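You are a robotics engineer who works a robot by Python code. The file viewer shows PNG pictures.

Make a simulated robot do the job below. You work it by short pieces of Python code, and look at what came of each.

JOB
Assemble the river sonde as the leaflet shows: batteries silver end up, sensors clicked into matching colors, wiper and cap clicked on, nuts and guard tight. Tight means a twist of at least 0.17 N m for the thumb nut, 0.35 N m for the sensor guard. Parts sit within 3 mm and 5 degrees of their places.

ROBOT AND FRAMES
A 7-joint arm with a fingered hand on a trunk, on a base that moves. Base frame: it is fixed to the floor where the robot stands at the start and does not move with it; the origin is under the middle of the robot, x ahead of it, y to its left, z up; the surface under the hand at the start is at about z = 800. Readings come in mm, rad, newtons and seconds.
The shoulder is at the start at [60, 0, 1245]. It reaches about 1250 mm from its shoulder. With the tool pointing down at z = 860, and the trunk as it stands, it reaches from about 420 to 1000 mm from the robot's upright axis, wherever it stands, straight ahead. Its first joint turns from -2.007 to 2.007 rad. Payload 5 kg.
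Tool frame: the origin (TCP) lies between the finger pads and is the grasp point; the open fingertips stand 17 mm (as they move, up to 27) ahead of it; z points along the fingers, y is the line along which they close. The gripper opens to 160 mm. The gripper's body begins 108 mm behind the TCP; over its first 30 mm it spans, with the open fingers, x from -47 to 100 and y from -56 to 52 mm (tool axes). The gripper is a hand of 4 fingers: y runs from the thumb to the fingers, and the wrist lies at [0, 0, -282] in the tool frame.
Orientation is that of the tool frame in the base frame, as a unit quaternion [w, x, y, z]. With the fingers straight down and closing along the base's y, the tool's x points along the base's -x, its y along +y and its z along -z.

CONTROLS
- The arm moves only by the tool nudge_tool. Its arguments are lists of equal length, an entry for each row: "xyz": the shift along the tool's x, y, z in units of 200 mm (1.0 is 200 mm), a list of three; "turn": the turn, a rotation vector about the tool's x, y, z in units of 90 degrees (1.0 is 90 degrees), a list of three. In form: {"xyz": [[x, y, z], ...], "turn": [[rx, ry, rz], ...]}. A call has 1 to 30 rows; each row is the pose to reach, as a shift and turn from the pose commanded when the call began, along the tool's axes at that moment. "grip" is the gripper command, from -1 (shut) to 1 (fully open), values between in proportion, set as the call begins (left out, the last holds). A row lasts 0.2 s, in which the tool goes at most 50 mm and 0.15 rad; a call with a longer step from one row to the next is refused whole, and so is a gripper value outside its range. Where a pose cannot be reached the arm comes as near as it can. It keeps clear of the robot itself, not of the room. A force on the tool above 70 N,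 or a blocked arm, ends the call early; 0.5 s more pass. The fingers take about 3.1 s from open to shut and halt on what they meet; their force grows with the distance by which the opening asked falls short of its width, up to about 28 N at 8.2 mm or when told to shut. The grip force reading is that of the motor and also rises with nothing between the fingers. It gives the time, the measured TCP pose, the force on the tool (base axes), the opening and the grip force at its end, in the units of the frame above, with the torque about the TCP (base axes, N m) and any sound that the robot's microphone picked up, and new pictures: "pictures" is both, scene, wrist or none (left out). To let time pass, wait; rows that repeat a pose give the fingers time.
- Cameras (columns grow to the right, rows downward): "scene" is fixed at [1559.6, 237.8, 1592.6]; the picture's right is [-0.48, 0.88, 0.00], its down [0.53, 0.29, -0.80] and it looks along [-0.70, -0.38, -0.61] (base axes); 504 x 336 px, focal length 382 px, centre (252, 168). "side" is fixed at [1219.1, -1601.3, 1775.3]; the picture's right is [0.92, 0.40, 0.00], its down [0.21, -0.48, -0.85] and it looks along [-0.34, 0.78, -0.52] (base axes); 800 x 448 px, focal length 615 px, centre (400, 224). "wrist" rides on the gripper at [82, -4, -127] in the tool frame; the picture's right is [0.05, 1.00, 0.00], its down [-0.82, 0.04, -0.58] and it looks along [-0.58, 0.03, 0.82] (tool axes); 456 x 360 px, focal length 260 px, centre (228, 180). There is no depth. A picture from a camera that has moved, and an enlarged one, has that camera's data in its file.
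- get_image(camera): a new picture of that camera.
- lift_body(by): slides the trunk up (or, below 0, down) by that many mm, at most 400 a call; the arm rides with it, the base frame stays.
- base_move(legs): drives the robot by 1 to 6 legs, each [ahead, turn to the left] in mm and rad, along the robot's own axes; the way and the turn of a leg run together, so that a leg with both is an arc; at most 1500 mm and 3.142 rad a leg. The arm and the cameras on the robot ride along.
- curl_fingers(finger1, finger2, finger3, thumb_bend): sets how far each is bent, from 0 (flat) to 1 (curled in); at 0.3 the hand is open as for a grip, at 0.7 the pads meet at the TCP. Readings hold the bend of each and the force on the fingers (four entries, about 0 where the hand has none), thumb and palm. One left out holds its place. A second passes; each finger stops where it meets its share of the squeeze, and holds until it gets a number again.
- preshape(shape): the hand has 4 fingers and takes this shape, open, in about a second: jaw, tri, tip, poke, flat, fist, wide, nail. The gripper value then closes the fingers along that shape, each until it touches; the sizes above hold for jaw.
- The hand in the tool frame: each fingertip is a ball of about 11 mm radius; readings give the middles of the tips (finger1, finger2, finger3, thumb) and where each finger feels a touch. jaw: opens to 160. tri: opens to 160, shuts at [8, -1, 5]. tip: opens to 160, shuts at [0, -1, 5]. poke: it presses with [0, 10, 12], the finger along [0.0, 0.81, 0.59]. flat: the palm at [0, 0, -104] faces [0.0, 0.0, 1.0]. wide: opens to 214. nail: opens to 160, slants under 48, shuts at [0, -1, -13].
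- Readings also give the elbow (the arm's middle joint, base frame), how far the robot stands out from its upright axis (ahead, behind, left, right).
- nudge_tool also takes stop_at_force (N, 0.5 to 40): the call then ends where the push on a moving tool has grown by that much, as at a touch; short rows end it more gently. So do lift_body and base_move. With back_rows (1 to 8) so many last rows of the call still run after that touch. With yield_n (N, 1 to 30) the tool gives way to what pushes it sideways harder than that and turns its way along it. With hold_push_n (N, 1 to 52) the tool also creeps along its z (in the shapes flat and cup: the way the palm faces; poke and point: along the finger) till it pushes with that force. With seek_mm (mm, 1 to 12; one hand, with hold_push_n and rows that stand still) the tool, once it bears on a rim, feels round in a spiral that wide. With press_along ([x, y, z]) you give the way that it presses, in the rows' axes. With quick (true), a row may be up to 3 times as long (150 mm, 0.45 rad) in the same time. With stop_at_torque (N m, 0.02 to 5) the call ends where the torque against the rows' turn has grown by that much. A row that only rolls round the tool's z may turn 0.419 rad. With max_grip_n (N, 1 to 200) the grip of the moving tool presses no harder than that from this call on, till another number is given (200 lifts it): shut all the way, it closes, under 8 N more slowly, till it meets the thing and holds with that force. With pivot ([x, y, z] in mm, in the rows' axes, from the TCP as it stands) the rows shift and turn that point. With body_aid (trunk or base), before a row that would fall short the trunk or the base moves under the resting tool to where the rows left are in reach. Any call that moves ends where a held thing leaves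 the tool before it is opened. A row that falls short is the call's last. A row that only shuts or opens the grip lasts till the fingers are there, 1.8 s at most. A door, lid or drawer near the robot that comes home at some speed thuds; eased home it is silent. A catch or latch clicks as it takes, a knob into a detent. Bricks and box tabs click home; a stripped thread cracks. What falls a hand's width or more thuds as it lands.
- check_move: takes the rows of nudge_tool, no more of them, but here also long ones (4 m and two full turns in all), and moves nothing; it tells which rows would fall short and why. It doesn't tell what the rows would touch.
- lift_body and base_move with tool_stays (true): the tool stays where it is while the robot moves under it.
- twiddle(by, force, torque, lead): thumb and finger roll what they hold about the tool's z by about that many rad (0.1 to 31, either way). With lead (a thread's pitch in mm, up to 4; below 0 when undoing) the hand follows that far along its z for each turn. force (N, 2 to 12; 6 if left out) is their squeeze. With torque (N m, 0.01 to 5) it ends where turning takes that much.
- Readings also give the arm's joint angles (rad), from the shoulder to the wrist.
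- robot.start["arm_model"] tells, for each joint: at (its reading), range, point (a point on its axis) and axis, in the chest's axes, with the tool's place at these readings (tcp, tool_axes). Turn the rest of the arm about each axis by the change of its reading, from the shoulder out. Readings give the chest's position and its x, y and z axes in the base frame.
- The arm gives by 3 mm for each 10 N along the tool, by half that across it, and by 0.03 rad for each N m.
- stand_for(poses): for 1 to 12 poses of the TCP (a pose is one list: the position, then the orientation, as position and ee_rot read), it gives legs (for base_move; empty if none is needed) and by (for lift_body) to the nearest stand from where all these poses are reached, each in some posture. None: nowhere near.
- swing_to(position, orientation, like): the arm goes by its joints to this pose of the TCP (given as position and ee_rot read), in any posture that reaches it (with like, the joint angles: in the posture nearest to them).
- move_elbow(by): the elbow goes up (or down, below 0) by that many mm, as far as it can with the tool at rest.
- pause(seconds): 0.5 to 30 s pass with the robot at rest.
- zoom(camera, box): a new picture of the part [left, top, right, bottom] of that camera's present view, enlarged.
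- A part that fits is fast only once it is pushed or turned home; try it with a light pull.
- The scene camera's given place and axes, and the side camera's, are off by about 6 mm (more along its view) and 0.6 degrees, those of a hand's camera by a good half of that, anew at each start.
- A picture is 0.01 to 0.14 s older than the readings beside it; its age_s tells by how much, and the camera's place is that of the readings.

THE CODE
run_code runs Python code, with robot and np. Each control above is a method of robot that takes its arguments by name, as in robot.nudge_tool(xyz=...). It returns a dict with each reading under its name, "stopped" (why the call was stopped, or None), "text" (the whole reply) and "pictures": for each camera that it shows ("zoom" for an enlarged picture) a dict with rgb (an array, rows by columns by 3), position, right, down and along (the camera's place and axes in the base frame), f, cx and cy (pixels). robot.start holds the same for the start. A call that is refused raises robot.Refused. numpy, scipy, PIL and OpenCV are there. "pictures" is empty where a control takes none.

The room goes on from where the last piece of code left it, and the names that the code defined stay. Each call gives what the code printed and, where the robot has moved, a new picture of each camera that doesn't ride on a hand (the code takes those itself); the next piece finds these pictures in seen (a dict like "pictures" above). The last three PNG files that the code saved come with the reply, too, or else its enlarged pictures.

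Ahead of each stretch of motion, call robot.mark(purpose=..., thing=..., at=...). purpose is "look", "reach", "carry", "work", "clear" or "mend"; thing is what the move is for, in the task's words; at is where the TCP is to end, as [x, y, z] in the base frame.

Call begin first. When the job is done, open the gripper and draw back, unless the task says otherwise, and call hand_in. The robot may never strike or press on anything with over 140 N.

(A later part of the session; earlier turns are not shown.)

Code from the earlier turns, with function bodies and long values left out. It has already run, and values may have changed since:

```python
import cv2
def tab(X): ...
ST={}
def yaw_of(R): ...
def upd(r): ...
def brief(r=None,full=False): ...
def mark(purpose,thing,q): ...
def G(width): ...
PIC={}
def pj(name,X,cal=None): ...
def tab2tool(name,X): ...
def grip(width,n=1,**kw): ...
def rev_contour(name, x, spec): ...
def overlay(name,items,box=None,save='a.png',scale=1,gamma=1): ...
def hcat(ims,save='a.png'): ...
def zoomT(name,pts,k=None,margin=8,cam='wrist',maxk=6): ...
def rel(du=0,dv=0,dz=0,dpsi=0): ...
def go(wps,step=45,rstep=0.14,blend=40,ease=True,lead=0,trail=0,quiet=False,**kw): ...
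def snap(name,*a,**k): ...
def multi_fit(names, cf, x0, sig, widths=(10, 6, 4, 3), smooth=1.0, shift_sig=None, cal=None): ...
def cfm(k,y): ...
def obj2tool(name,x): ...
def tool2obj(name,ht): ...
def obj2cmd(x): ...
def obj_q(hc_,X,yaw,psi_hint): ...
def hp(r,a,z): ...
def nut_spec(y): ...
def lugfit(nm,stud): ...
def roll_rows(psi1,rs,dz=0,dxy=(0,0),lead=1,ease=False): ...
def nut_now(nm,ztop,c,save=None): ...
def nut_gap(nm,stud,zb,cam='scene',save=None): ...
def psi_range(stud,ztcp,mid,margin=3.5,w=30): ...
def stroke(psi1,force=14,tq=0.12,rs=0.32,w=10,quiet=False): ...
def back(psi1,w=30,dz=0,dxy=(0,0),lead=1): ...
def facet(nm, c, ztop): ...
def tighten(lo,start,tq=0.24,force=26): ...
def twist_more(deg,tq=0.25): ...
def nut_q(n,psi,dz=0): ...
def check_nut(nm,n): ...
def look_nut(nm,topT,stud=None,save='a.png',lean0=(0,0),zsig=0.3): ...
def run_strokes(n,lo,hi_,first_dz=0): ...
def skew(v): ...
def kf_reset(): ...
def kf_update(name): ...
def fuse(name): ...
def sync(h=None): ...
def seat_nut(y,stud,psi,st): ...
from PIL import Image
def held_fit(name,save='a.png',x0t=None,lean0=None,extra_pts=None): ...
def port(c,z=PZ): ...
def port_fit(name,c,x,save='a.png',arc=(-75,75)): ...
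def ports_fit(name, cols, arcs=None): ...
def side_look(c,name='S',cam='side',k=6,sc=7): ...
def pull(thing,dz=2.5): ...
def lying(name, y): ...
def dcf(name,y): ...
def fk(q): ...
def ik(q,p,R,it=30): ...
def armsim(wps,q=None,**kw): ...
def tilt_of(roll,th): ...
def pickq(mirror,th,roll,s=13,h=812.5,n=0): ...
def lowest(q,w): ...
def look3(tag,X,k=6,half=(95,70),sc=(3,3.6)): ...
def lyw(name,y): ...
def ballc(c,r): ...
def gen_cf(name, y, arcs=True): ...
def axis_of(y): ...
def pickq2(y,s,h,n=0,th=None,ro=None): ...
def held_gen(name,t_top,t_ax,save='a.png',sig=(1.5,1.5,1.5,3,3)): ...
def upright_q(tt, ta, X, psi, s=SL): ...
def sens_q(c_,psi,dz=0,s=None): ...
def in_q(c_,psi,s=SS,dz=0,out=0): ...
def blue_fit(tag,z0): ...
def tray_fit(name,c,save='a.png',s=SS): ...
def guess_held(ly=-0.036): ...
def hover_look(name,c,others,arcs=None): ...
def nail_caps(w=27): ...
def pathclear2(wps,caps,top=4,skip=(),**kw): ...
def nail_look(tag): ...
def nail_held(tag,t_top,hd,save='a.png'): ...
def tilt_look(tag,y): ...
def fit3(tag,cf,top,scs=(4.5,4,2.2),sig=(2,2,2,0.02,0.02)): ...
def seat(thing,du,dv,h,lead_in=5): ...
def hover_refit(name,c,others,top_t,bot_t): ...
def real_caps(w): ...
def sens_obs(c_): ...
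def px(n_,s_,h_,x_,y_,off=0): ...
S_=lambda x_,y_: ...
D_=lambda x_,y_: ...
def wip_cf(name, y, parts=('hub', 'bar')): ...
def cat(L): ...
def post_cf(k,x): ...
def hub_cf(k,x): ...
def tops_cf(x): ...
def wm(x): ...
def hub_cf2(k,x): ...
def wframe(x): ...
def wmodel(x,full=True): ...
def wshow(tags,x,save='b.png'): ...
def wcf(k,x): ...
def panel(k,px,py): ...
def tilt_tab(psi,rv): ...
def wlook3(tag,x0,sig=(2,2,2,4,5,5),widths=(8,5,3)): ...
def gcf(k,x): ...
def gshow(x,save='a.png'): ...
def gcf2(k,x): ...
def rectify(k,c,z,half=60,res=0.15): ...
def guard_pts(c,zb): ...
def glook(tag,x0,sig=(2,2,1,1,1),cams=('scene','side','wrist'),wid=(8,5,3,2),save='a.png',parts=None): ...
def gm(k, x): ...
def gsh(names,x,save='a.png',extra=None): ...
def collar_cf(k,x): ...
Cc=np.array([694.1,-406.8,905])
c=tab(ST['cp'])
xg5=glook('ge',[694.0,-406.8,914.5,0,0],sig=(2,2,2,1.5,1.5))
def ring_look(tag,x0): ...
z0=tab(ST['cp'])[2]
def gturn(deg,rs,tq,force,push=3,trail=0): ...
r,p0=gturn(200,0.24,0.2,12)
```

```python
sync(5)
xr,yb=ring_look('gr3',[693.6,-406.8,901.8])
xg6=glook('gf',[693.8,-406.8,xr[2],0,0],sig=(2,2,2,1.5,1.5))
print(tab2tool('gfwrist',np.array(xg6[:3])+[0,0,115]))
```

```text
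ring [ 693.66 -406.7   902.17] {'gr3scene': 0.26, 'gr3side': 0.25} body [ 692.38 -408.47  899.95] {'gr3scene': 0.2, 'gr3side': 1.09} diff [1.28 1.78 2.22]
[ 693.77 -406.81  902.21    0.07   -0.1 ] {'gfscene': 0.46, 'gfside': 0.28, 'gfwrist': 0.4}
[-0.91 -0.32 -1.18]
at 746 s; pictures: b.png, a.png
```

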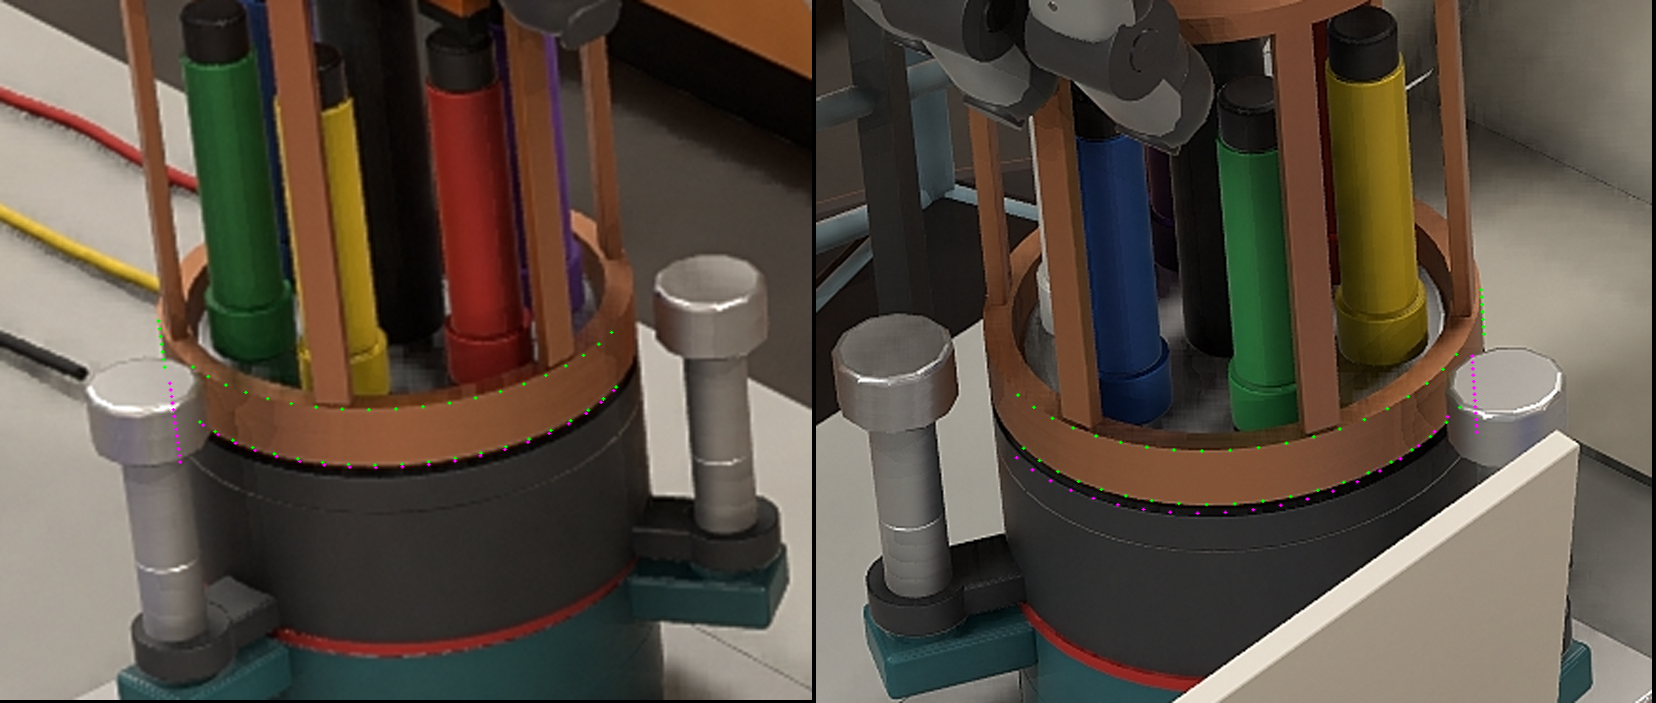

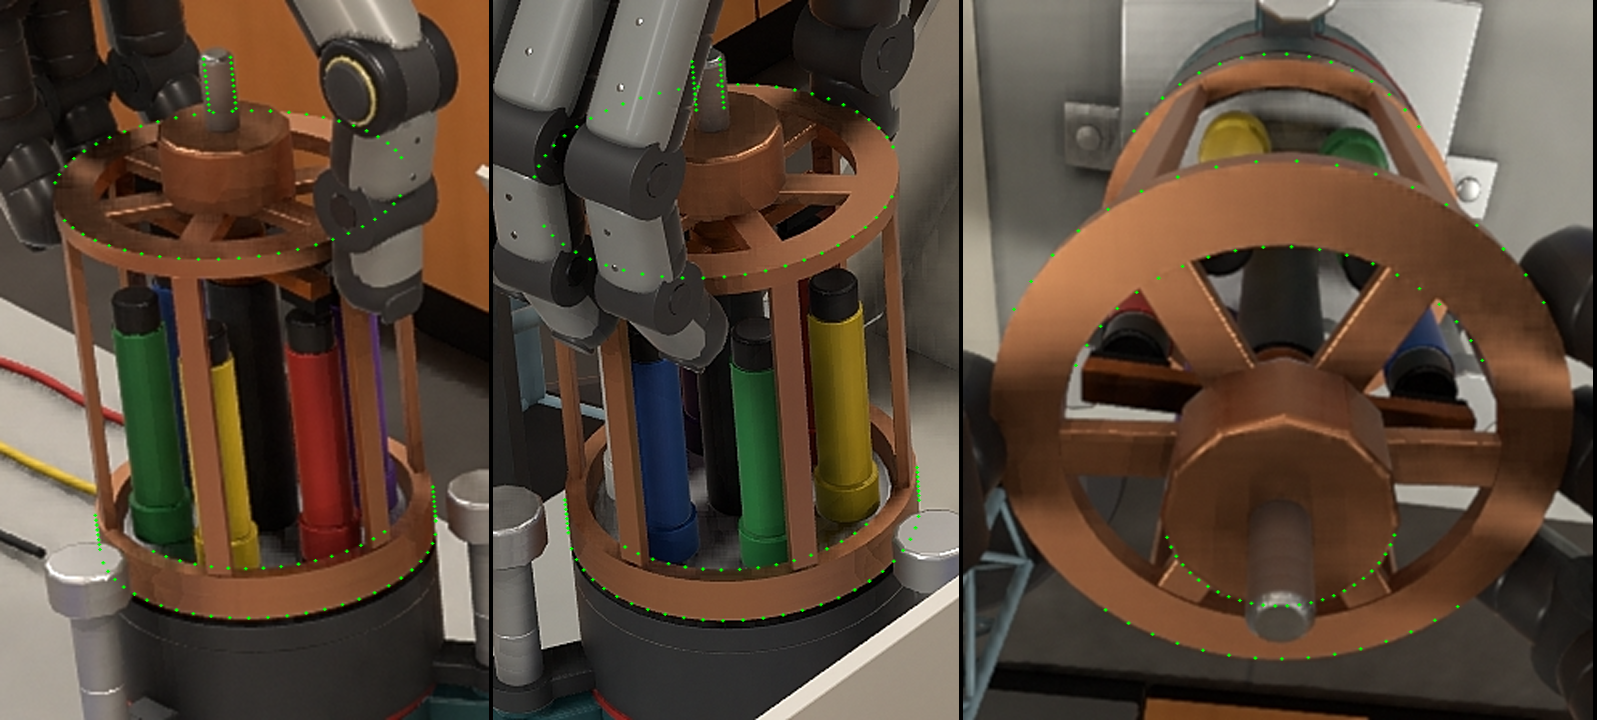

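```python
mark('work','sensor guard',rel(dz=-0.8))
r,p0=gturn(140,0.24,0.2,9,push=2)
brief(r); print(r['finger forces'],r['fingertips']); sync(-135)
def ringz(tag,z0):
    for cam in ('scene','side'): zoomT(tag+cam,[Cc+[a_,b_,z_] for a_ in (-52,52) for b_ in (-52,52) for z_ in (-22,15)],cam=cam,margin=2)
    def rc(k,x): return rev_contour(k,[x[0],x[1],x[2]+13.6,0,0],[('c',13.6,52.2,-60,60),('c',0,52.2,-60,60),('s',1,12.5,52.2,(1,) if 'scene' in k else (-1,))])
    x,sh,e=multi_fit([tag+'scene',tag+'side'],rc,[693.66,-406.7,z0],[0.05,0.05,2],widths=(5,3,2)); print('ring',x,e)
    hcat([overlay(tag+'scene',[rc(tag+'scene',x)[0]],[110,40,400,290],save=None,scale=2.4),overlay(tag+'side',[rc(tag+'side',x)[0]],[180,30,620,400],save=None,scale=1.62)],'b.png'); return x
xr=ringz('gr4',901.4)
```

```text
t 749.0 tab [ 693.72 -407.95 1015.5 ] yaw -134.98 zax [0.001, -0.002, -1.0] F [-0.1, 1.4, -1.1] T [0.01, 0.01, 0.01] w 88.7 gf 9.1 stop None
   > touch: [[26.6, 44.9, -0.1], [0.5, 52.0, 5.4], [-25.7, 45.9, -0.1], [-1.8, -50.6, 1.2]]
   > joints allow a turn about the tool's z of: [0.698, -6.283]
[3.2, 4.3, 3.9, 0.0, 9.2, 0.0] [[29.8, 49.0, 6.9], [0.0, 59.5, 6.2], [-29.5, 49.9, 6.2], [0.4, -61.2, 3.9]]
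ring [ 693.66 -406.7   901.42] {'gr4scene': 0.26, 'gr4side': 0.49}
at 749 s; pictures: scene, side, b.png
```

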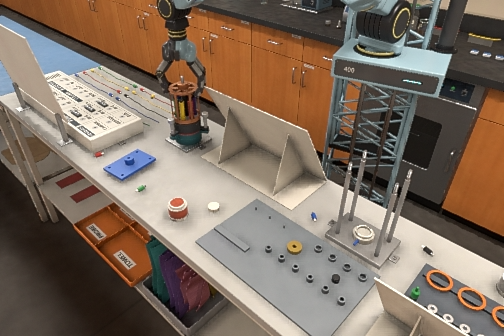

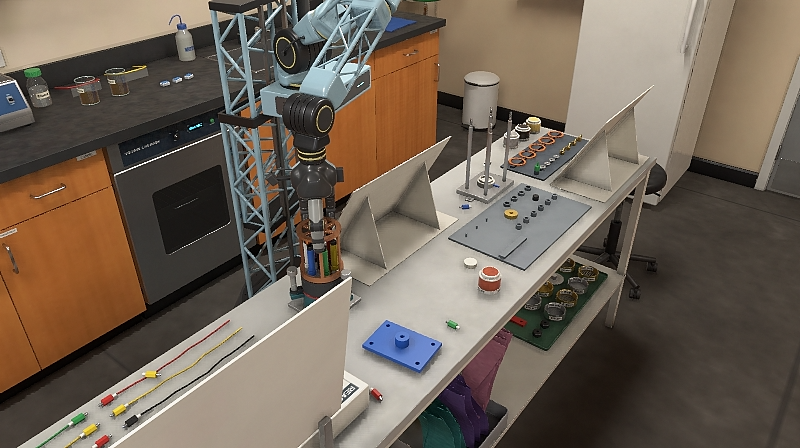

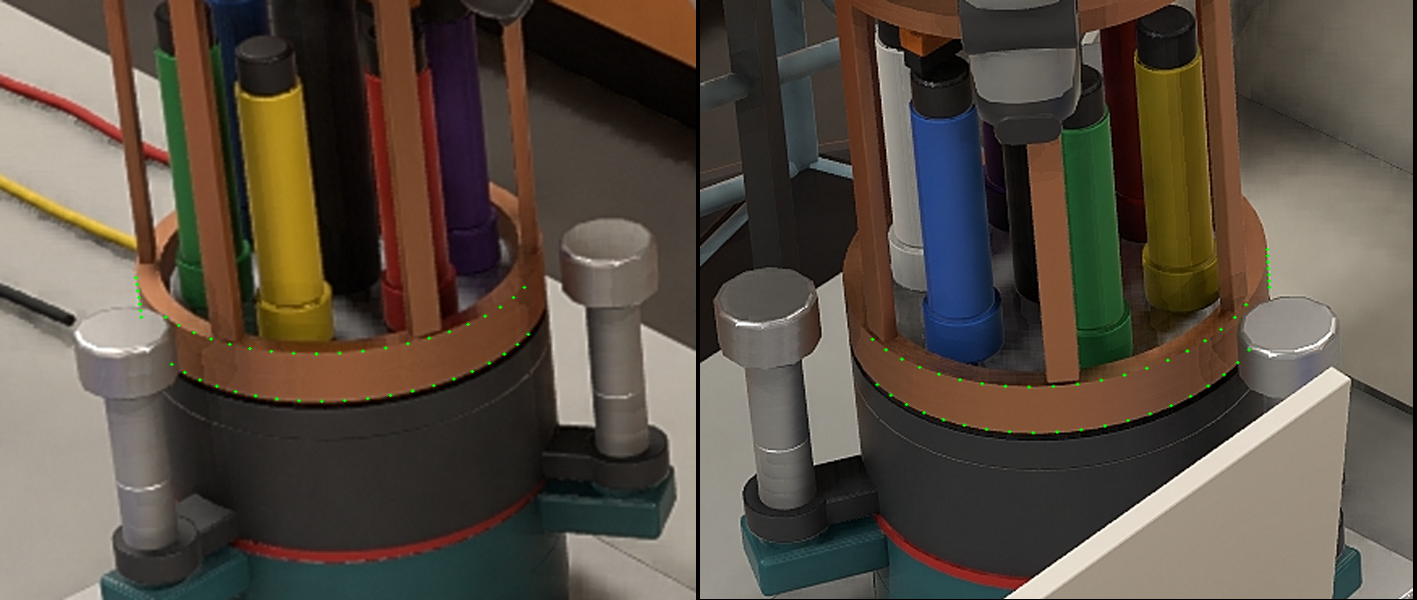

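```python
def gback(deg,w=122):
    n=int(np.ceil(np.radians(deg)/0.40)); a=[0]+list(-np.linspace(0,deg,n+1)[1:]/90); h=ST['psi']+deg
    r=upd(robot.nudge_tool(xyz=[[0,0,0]]*len(a),turn=[[0,0,float(x)] for x in a],grip=G(w))); sync(h); brief(r); return r
mark('work','sensor guard',rel())
r=gback(360)
r=grip(0,max_grip_n=9); print(r['fingertips'])
r,p0=gturn(360,0.17,0.2,9,push=2) if False else (None,None)
snap('gg'); print(tab2tool('gg',np.array([693.7,-406.75,1020.2])))
```

```text
t 754.3 tab [ 692.91 -407.24 1014.3 ] yaw -134.73 zax [0.001, -0.002, -1.0] F [0.1, 0.7, 0.5] T [0.02, 0.05, -0.03] w 123.1 gf 0.1 stop None
   > joints allow a turn about the tool's z of: [6.283, -0.698]
t 756.2 tab [ 691.49 -409.27 1013.6 ] yaw -135.09 zax [0.0, -0.004, -1.0] F [-0.5, 2.0, 0.1] T [-0.01, -0.02, -0.03] w 90.1 gf 3.4 stop None
   > mean force: [-0.15, 0.45, 0.22]
   > touch: [[25.4, 44.5, -2.6], [-0.1, 51.2, 6.1], [-27.4, 45.5, -1.8], [-2.2, -51.6, 0.7]]
   > joints allow a turn about the tool's z of: [6.283, -0.698]
   tips [0.3, 60.7, 4.9] [0.1, -63.4, 4.5] [1.0, 0.4, 0.6, 0.1, 0.5, 0.0]
[[29.6, 47.9, 6.6], [0.3, 60.7, 4.9], [-29.9, 50.9, 5.9], [0.1, -63.4, 4.5]]
[-2.49 -0.17 -6.22]
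at 756 s; pictures: scene, side
```

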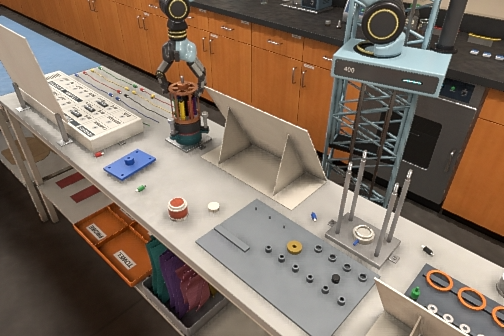

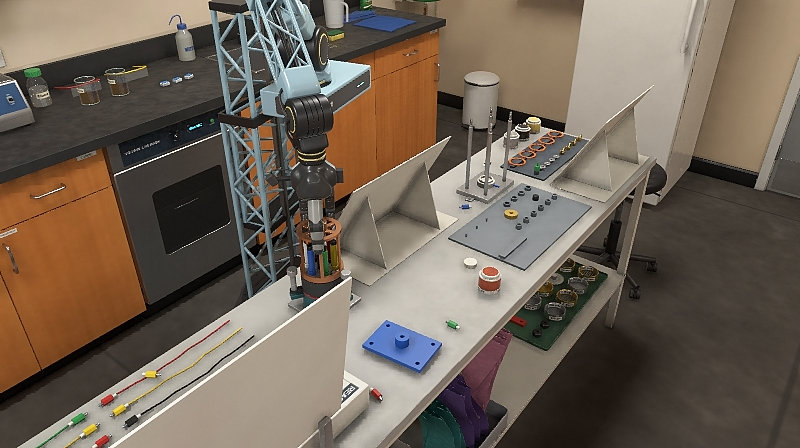

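```python
def gturn(deg,rs,tq,force,push=2,trail=0,sh=(0,0,0),lead=0):
    n=int(np.ceil(np.radians(deg)/rs)); a=[0]*lead+list(np.linspace(0,deg,n+1)[1:]/90)+[deg/90]*trail
    p0=ST['psi']; kw=dict(hold_push_n=push) if push else {}
    r=upd(robot.nudge_tool(xyz=[[x/200 for x in sh]]*len(a),turn=[[0,0,float(x)] for x in a],grip=-1,max_grip_n=force,stop_at_torque=tq,**kw))
    import re; m=re.search(r'row (\d+)',r['stopped'] or '')
    sync(p0-(a[int(m.group(1))-1]*90 if m else deg)); brief(r); print('turned',round(p0-ST['psi'],1),r['finger forces'],r['fingertips'])
    return r
mark('work','sensor guard',rel(dz=-2))
r=gturn(360,0.22,0.2,7,push=2,sh=(-2.0,0,0),lead=1)
xr=ringz('gr5',901.42-(225-ST['psi'])/180)
```

```text
t 763.0 tab [ 693.31 -407.96 1009.7 ] yaw -134.98 zax [0.005, -0.004, -1.0] F [-0.4, -2.8, 0.7] T [-0.03, -0.06, 0.17] w 86.7 gf 6.9 stop None
   > touch: [[27.8, 43.9, -4.8], [-1.1, 51.0, 6.7], [-24.8, 46.0, -4.3], [0.4, -50.5, 2.4]]
   > joints allow a turn about the tool's z of: [0.698, -6.283]
turned 360.2 [2.4, 3.4, 1.3, 0.1, 8.2, 0.1] [[30.1, 47.0, 6.0], [0.2, 59.9, 5.8], [-30.3, 48.1, 6.5], [-0.4, -59.9, 4.6]]
ring [ 693.66 -406.7   899.44] {'gr5scene': 0.25, 'gr5side': 0.28}
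at 763 s; pictures: scene, side, b.png
```

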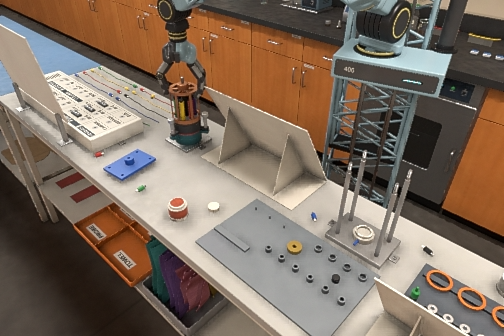

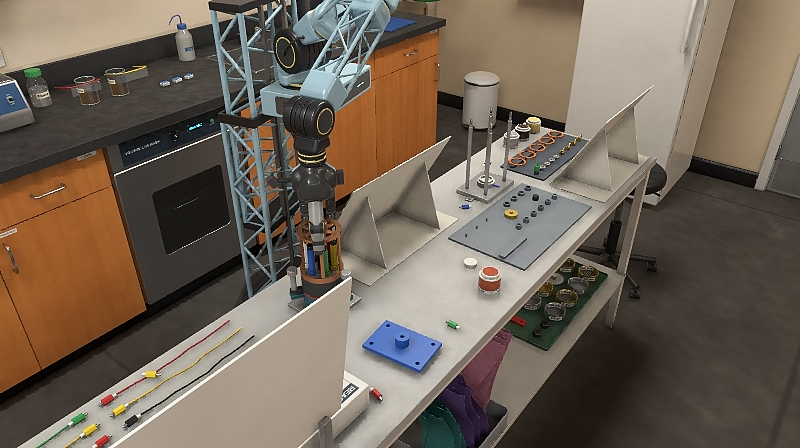

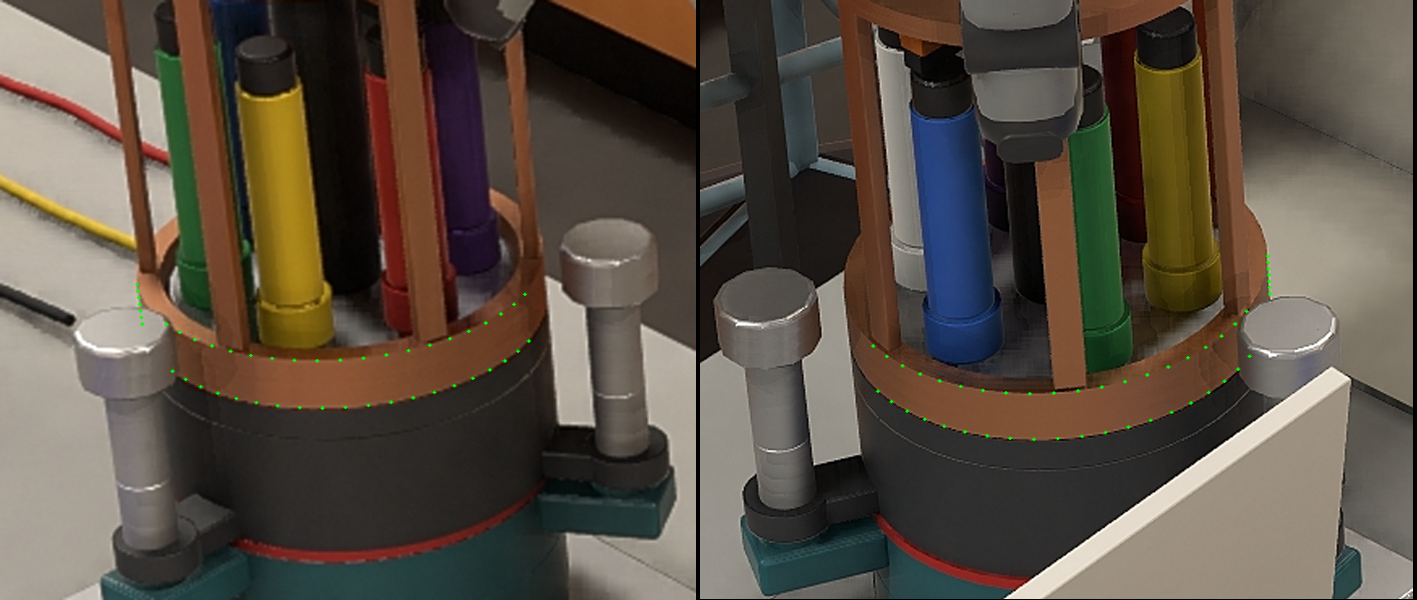

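```python
print(ST['r']['joint angles'])
mark('work','sensor guard',rel())
r=gturn(30,0.045,0.3,18,push=0,lead=2)
print(r['wrist_torque'],r['joint angles'])
xr=ringz('gr6',899.3)
```

```text
[0.347, 0.923, -0.965, 1.759, 0.918, 0.974, 2.496]
t 765.4 tab [ 692.84 -407.36 1007.3 ] yaw -146.11 zax [0.007, -0.01, -1.0] F [-1.0, 0.7, 0.8] T [-0.07, -0.03, 0.0] w 84.7 gf 18.0 stop stopped in row 8: the torque grew by the amount asked; the commanded pose is now the measured one
   > touch: [[28.2, 44.1, -4.7], [0.1, 52.2, 6.8], [-25.9, 46.1, -5.7], [-0.5, -51.3, 2.5]]
   > joints allow a turn about the tool's z of: [0.524, -6.283]
   > stopped in row 8: the torque grew by the amount asked; the commanded pose is now the measured one
turned 11.1 [6.7, 8.5, 4.9, 0.1, 18.8, 0.0] [[30.1, 45.9, 5.9], [0.2, 59.9, 5.8], [-29.8, 45.7, 6.7], [0.2, -59.9, 4.4]]
[-0.07, -0.03, 0.0] [0.328, 0.942, -0.998, 1.765, 0.951, 0.988, 2.67]
ring [ 693.66 -406.7   899.42] {'gr6scene': 0.26, 'gr6side': 0.26}
at 765 s; pictures: scene, side, b.png
```

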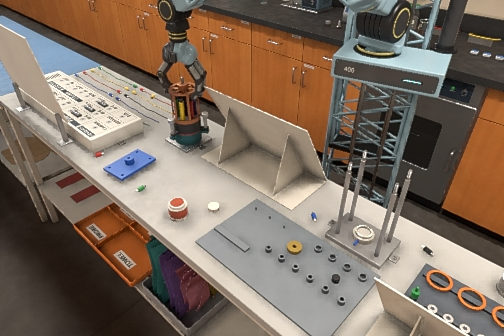

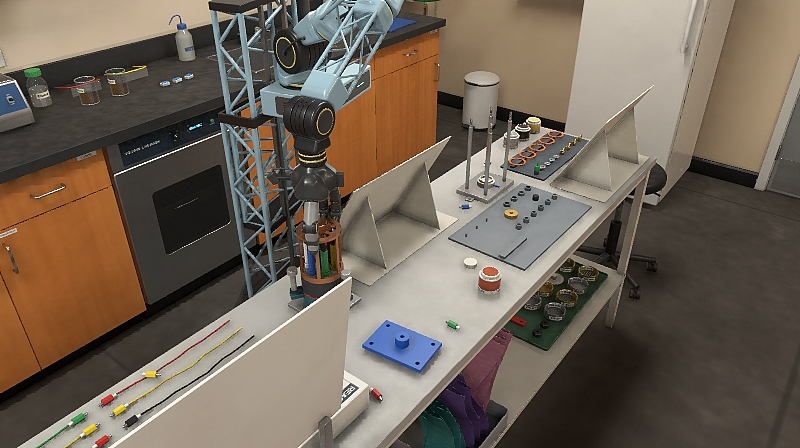

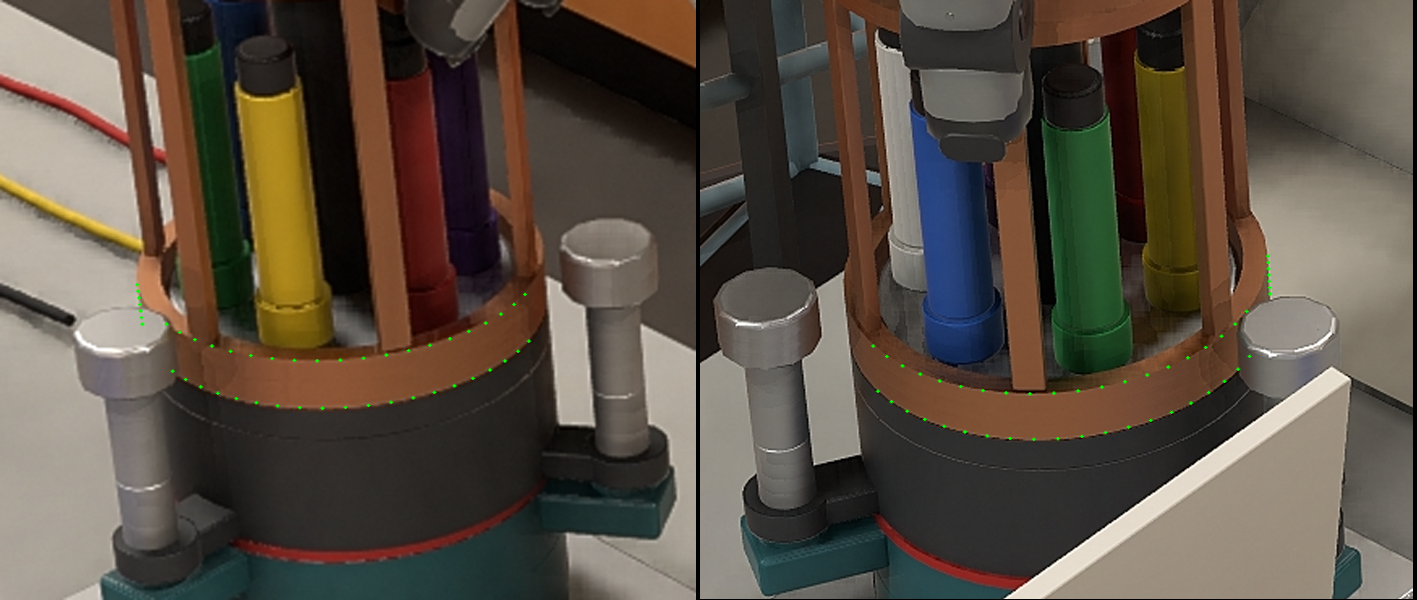

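```python
mark('work','sensor guard',rel())
r=gturn(3.5,0.03,0.7,18,push=0,trail=2)
print(r['wrist_torque'],r['joint angles'])
xr=ringz('gr7',899.3)
```

```text
t 767.2 tab [ 692.67 -407.51 1007.4 ] yaw -148.67 zax [0.006, -0.008, -1.0] F [-0.4, 0.6, 0.8] T [-0.09, -0.05, 0.49] w 84.6 gf 18.2 stop None
   > mean force: [-0.91, 0.58, 0.53]
   > touch: [[28.5, 44.0, -4.8], [-1.2, 51.7, 5.0], [-24.8, 45.8, -4.8], [-0.8, -49.8, 2.9]]
   > joints allow a turn about the tool's z of: [0.349, -6.283]
turned 2.6 [6.3, 9.1, 4.4, 0.0, 17.4, 0.0] [[30.1, 45.9, 5.9], [0.2, 59.9, 5.8], [-29.8, 45.7, 6.7], [0.2, -59.9, 4.4]]
[-0.09, -0.05, 0.49] [0.325, 0.948, -1.004, 1.765, 0.958, 0.991, 2.71]
ring [ 693.66 -406.7   899.4 ] {'gr7scene': 0.26, 'gr7side': 0.26}
at 767 s; pictures: scene, side, b.png
```

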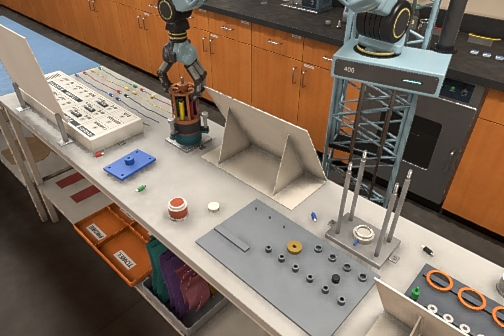

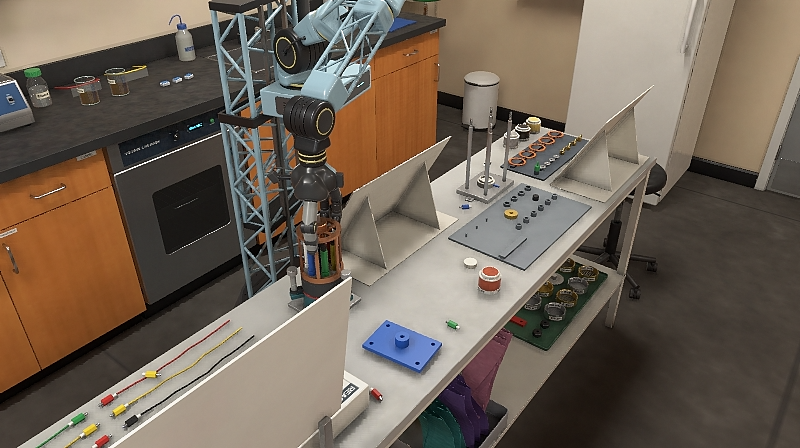

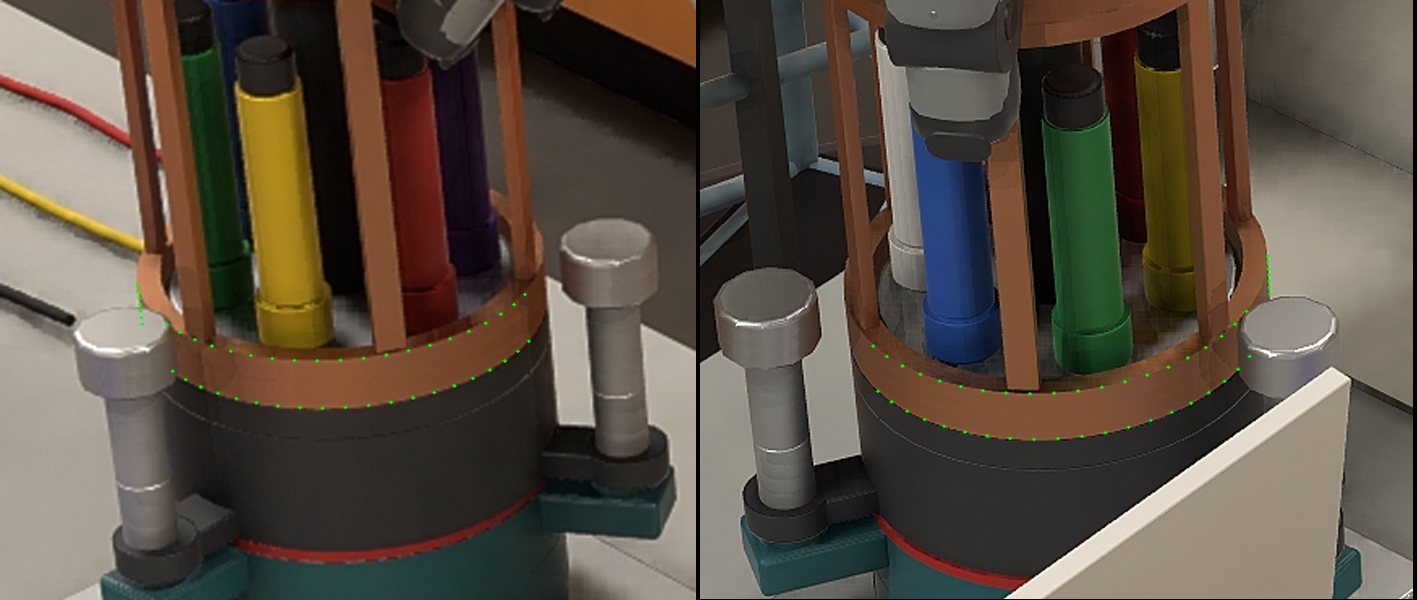

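```python
WC=np.array([852.5,238.6,815]); CP=np.array([863.1,376.9,815])
look3('wt0',WC,half=(75,55),sc=(5,5)); import shutil; shutil.copy('b.png','a.png')
look3('cp0',CP,half=(50,40),sc=(7,7))
print([k for k in PIC if PIC[k]['f']>0 and 'scene' not in k and 'side' not in k and not k.startswith('pan')][-120:])
```

```text
['BA2', 'BA3', 'BB', 'BB_sc', 'BB_sd', 'AWstudL', 'BC_sc', 'BD', 'BE_sc', 'BF_sc', 'BG_sc', 'BH', 'BI', 'BJ', 'CA', 'CA_sc', 'W3', 'W4', 'W5', 'W6', 'W7', 'W8', 'S', 'S2', 'B1', 'B2', 'B3', 'D1', 'D3', 'E3', 'F1w', 'F2w', 'F3w', 'F4w', 'G1s', 'G1d', 'G2w', 'G3w', 'G4w', 'G5w', 'G6w', 'G7w', 'H1s', 'H1w', 'H2w', 'H3w', 'H4w', 'H5w', 'H6w', 'H7w', 'H8w', 'H9w', 'P1_', 'P2_', 'K1s', 'K1d', 'K2w', 'K3w', 'K4w', 'K5w', 'K6w', 'K7w', 'K8w', 'K9w', 'GR1', 'GR2', 'GR3', 'GR4', 'GR5', 'RD1', 'RD2', 'RD3', 'YE1', 'YE2', 'YE3', 'YE4', 'YE5', 'YE6', 'YE8', 'WIs', 'WId', 'WI1', 'WI2', '_t', 'WI3', 'WI4', 'wc1', 'wc1z', 'wc2', 'wc2z', 'wc3', 'wc3z', 'wc5', 'wc5z', 'g_a', 'wc6', 'g_b', 'wc7z', 'wc8z', 'wc9z', 'wc10z', 'wc11z', 'w12z', 'w13z', 'w14z', 'w15z', 'w16z', 'w17z', 'w18z', 'w20z', 'g_c', 'g_top_w', 'gawrist', 'gb', 'gb2', 'gcwrist', 'gdwrist', 'gewrist', 'gfwrist', 'gg']
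at 767 s; pictures: a.png, b.png
```

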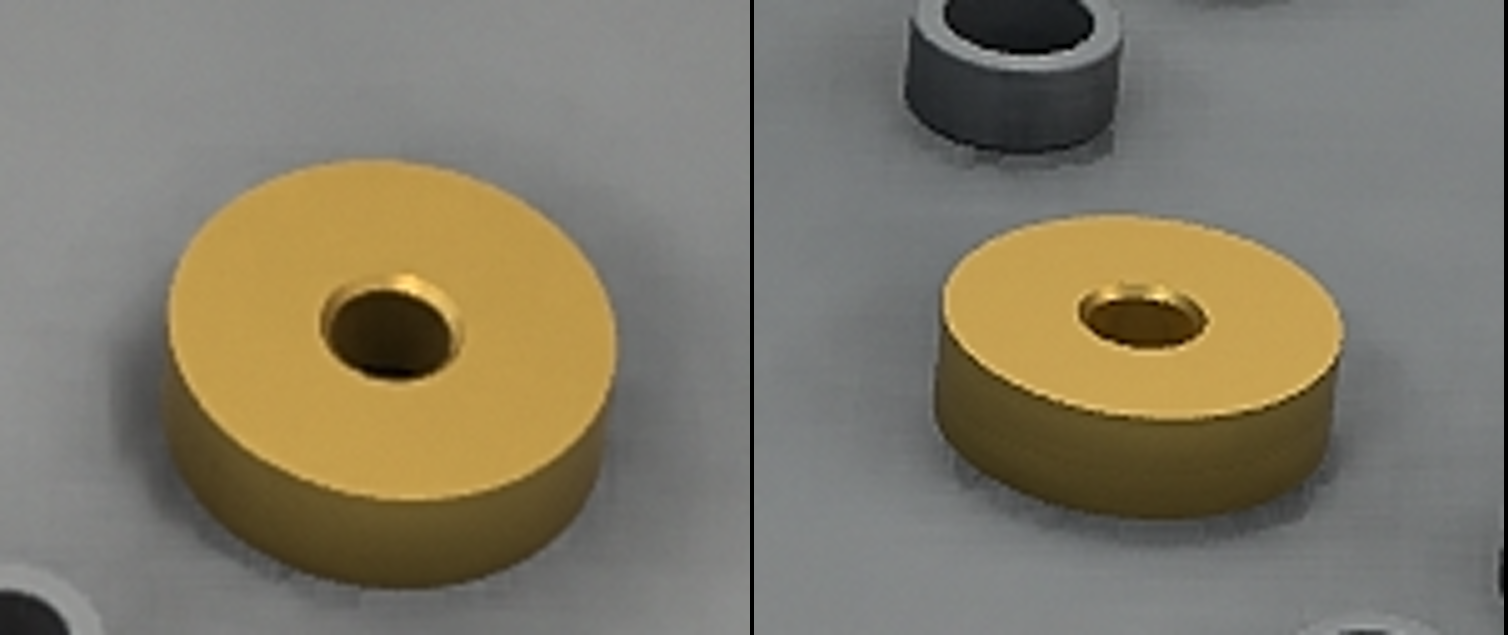

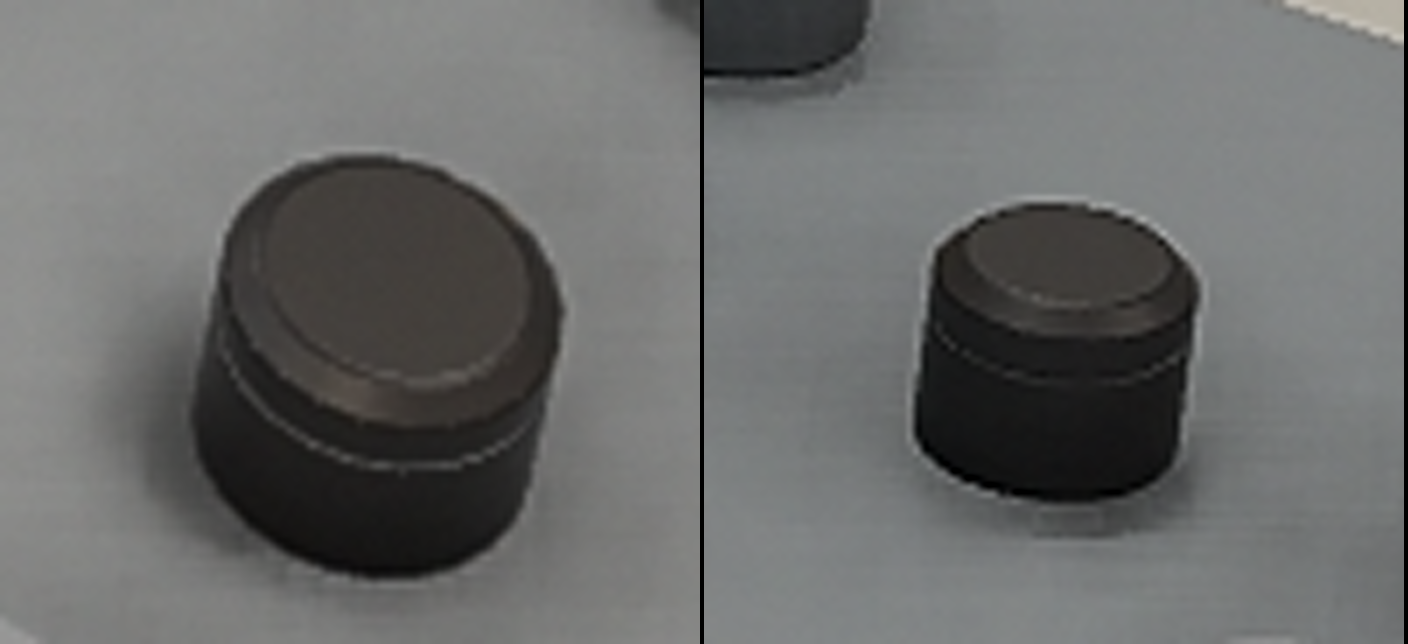

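```python
def wt_cf(k,x):
    u,v,zt,R,h,rh=x
    return rev_contour(k,[u,v,zt,0,0],[('c',0,R,-180,175),('c',h,R,-70,70),('s',1,h-1,R),('c',0,rh,100,260),('c',0,rh,-70,70)])
xw,sh,e=multi_fit(['wt0scene','wt0side'],wt_cf,[852.5,238.6,819,20,12,6.3],[3,3,3,1,2,1],widths=(10,6,4,2)); print(xw,e)
def cp_cf(k,x):
    u,v,zt,R,h,rt,ch=x
    return rev_contour(k,[u,v,zt,0,0],[('c',ch,R,95,130),('c',ch,R,230,265),('c',h,R,-75,75),('s',ch+1,h-1,R),('c',0,rt,-75,75)])
xcp,sh,e=multi_fit(['cp0scene','cp0side'],cp_cf,[863.1,376.9,821.5,10,15,8,1.8],[3,3,3,1,2,1,0.5],widths=(8,5,3,2)); print(xcp,e)
def showc(tags,cf,x,half,sc,save):
    ims=[]
    for k in tags:
        P=cf(k,x)[0]; uv=pj(k,P); ims.append(overlay(k,[P],[uv[:,0].min()-half,uv[:,1].min()-half,uv[:,0].max()+half,uv[:,1].max()+half],save=None,scale=sc,gamma=0.8))
    hcat(ims,save)
showc(['wt0scene','wt0side'],wt_cf,xw,12,4,'a.png'); showc(['cp0scene','cp0side'],cp_cf,xcp,12,6,'b.png')
Tc=[[u_,v_,806.5] for u_ in (770,1018) for v_ in (100,470)]
zoomT('tray_s',Tc,cam='scene',margin=5)
Image.fromarray(np.ascontiguousarray(rectify('tray_s',[880,290],813,170,0.4))).save('c.png')
```

```text
[852.38 239.55 819.59  19.95  11.88   5.78] {'wt0scene': 0.24, 'wt0side': 0.26}
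Traceback (most recent call last):
  File "code253", line 8, in <module>
    xcp,sh,e=multi_fit(['cp0scene','cp0side'],cp_cf,[863.1,376.9,821.5,10,15,8,1.8],[3,3,3,1,2,1,0.5],widths=(8,5,3,2)); print(xcp,e)
             ~~~~~~~~~^^^^^^^^^^^^^^^^^^^^^^^^^^^^^^^^^^^^^^^^^^^^^^^^^^^^^^^^^^^^^^^^^^^^^^^^^^^^^^^^^^^^^^^^^^^^^^^^^
  File "code45", line 24, in multi_fit
    x=least_squares(f,x,x_scale=np.maximum(np.r_[sig,ss],1e-3)).x
      ~~~~~~~~~~~~~^^^^^^^^^^^^^^^^^^^^^^^^^^^^^^^^^^^^^^^^^^^^
  File "code45", line 21, in f
    t_,nrm,wt=tg[k]; r=((pj(k,cf(k,y[:n])[0])+y[n+2*i:n+2*i+2]-t_)*nrm).sum(1)*wt
                         ~~~~~~~~~~~~~~~~~~~~~~~~~~~~~~~~~~~~~^~~
ValueError: operands could not be broadcast together with shapes (70,2) (74,2)
at 767 s; pictures: none, as the robot has not moved
```

```python
def cp_cf(k,x):
    u,v,zt,R,h,rt,ch=x
    return rev_contour(k,[u,v,zt,0,0],[('c',ch,R,95,130),('c',ch,R,230,265),('c',h,R,-75,75),('s',3,13,R),('c',0,rt,-75,75)])
xcp,sh,e=multi_fit(['cp0scene','cp0side'],cp_cf,[863.1,376.9,821.5,10,15,8,1.8],[3,3,3,1,2,1,0.5],widths=(8,5,3,2)); print(xcp,e)
def showc(tags,cf,x,half,sc,save):
    ims=[]
    for k in tags:
        P=cf(k,x)[0]; uv=pj(k,P); ims.append(overlay(k,[P],[uv[:,0].min()-half,uv[:,1].min()-half,uv[:,0].max()+half,uv[:,1].max()+half],save=None,scale=sc,gamma=0.8))
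    hcat(ims,save)
showc(['wt0scene','wt0side'],wt_cf,xw,12,4,'a.png'); showc(['cp0scene','cp0side'],cp_cf,xcp,12,6,'b.png')
Tc=[[u_,v_,806.5] for u_ in (770,1018) for v_ in (100,470)]
zoomT('tray_s',Tc,cam='scene',margin=5)
im=np.ascontiguousarray(rectify('tray_s',[880,290],813,170,0.4))
for u_ in range(720,1050,20): cv2.putText(im,str(u_),(int((u_-710)/0.4)-12,12),0,0.4,(0,255,0)); cv2.line(im,(int((u_-710)/0.4),15),(int((u_-710)/0.4),22),(0,255,0))
for v_ in range(140,460,20): cv2.putText(im,str(v_),(0,int((460-v_)/0.4)+4),0,0.4,(0,255,0))
Image.fromarray(im).save('c.png')
```

```text
[862.49 377.82 822.33   9.9   14.18   9.77   1.41] {'cp0scene': 0.24, 'cp0side': 0.26}
at 767 s; pictures: a.png, b.png, c.png
```

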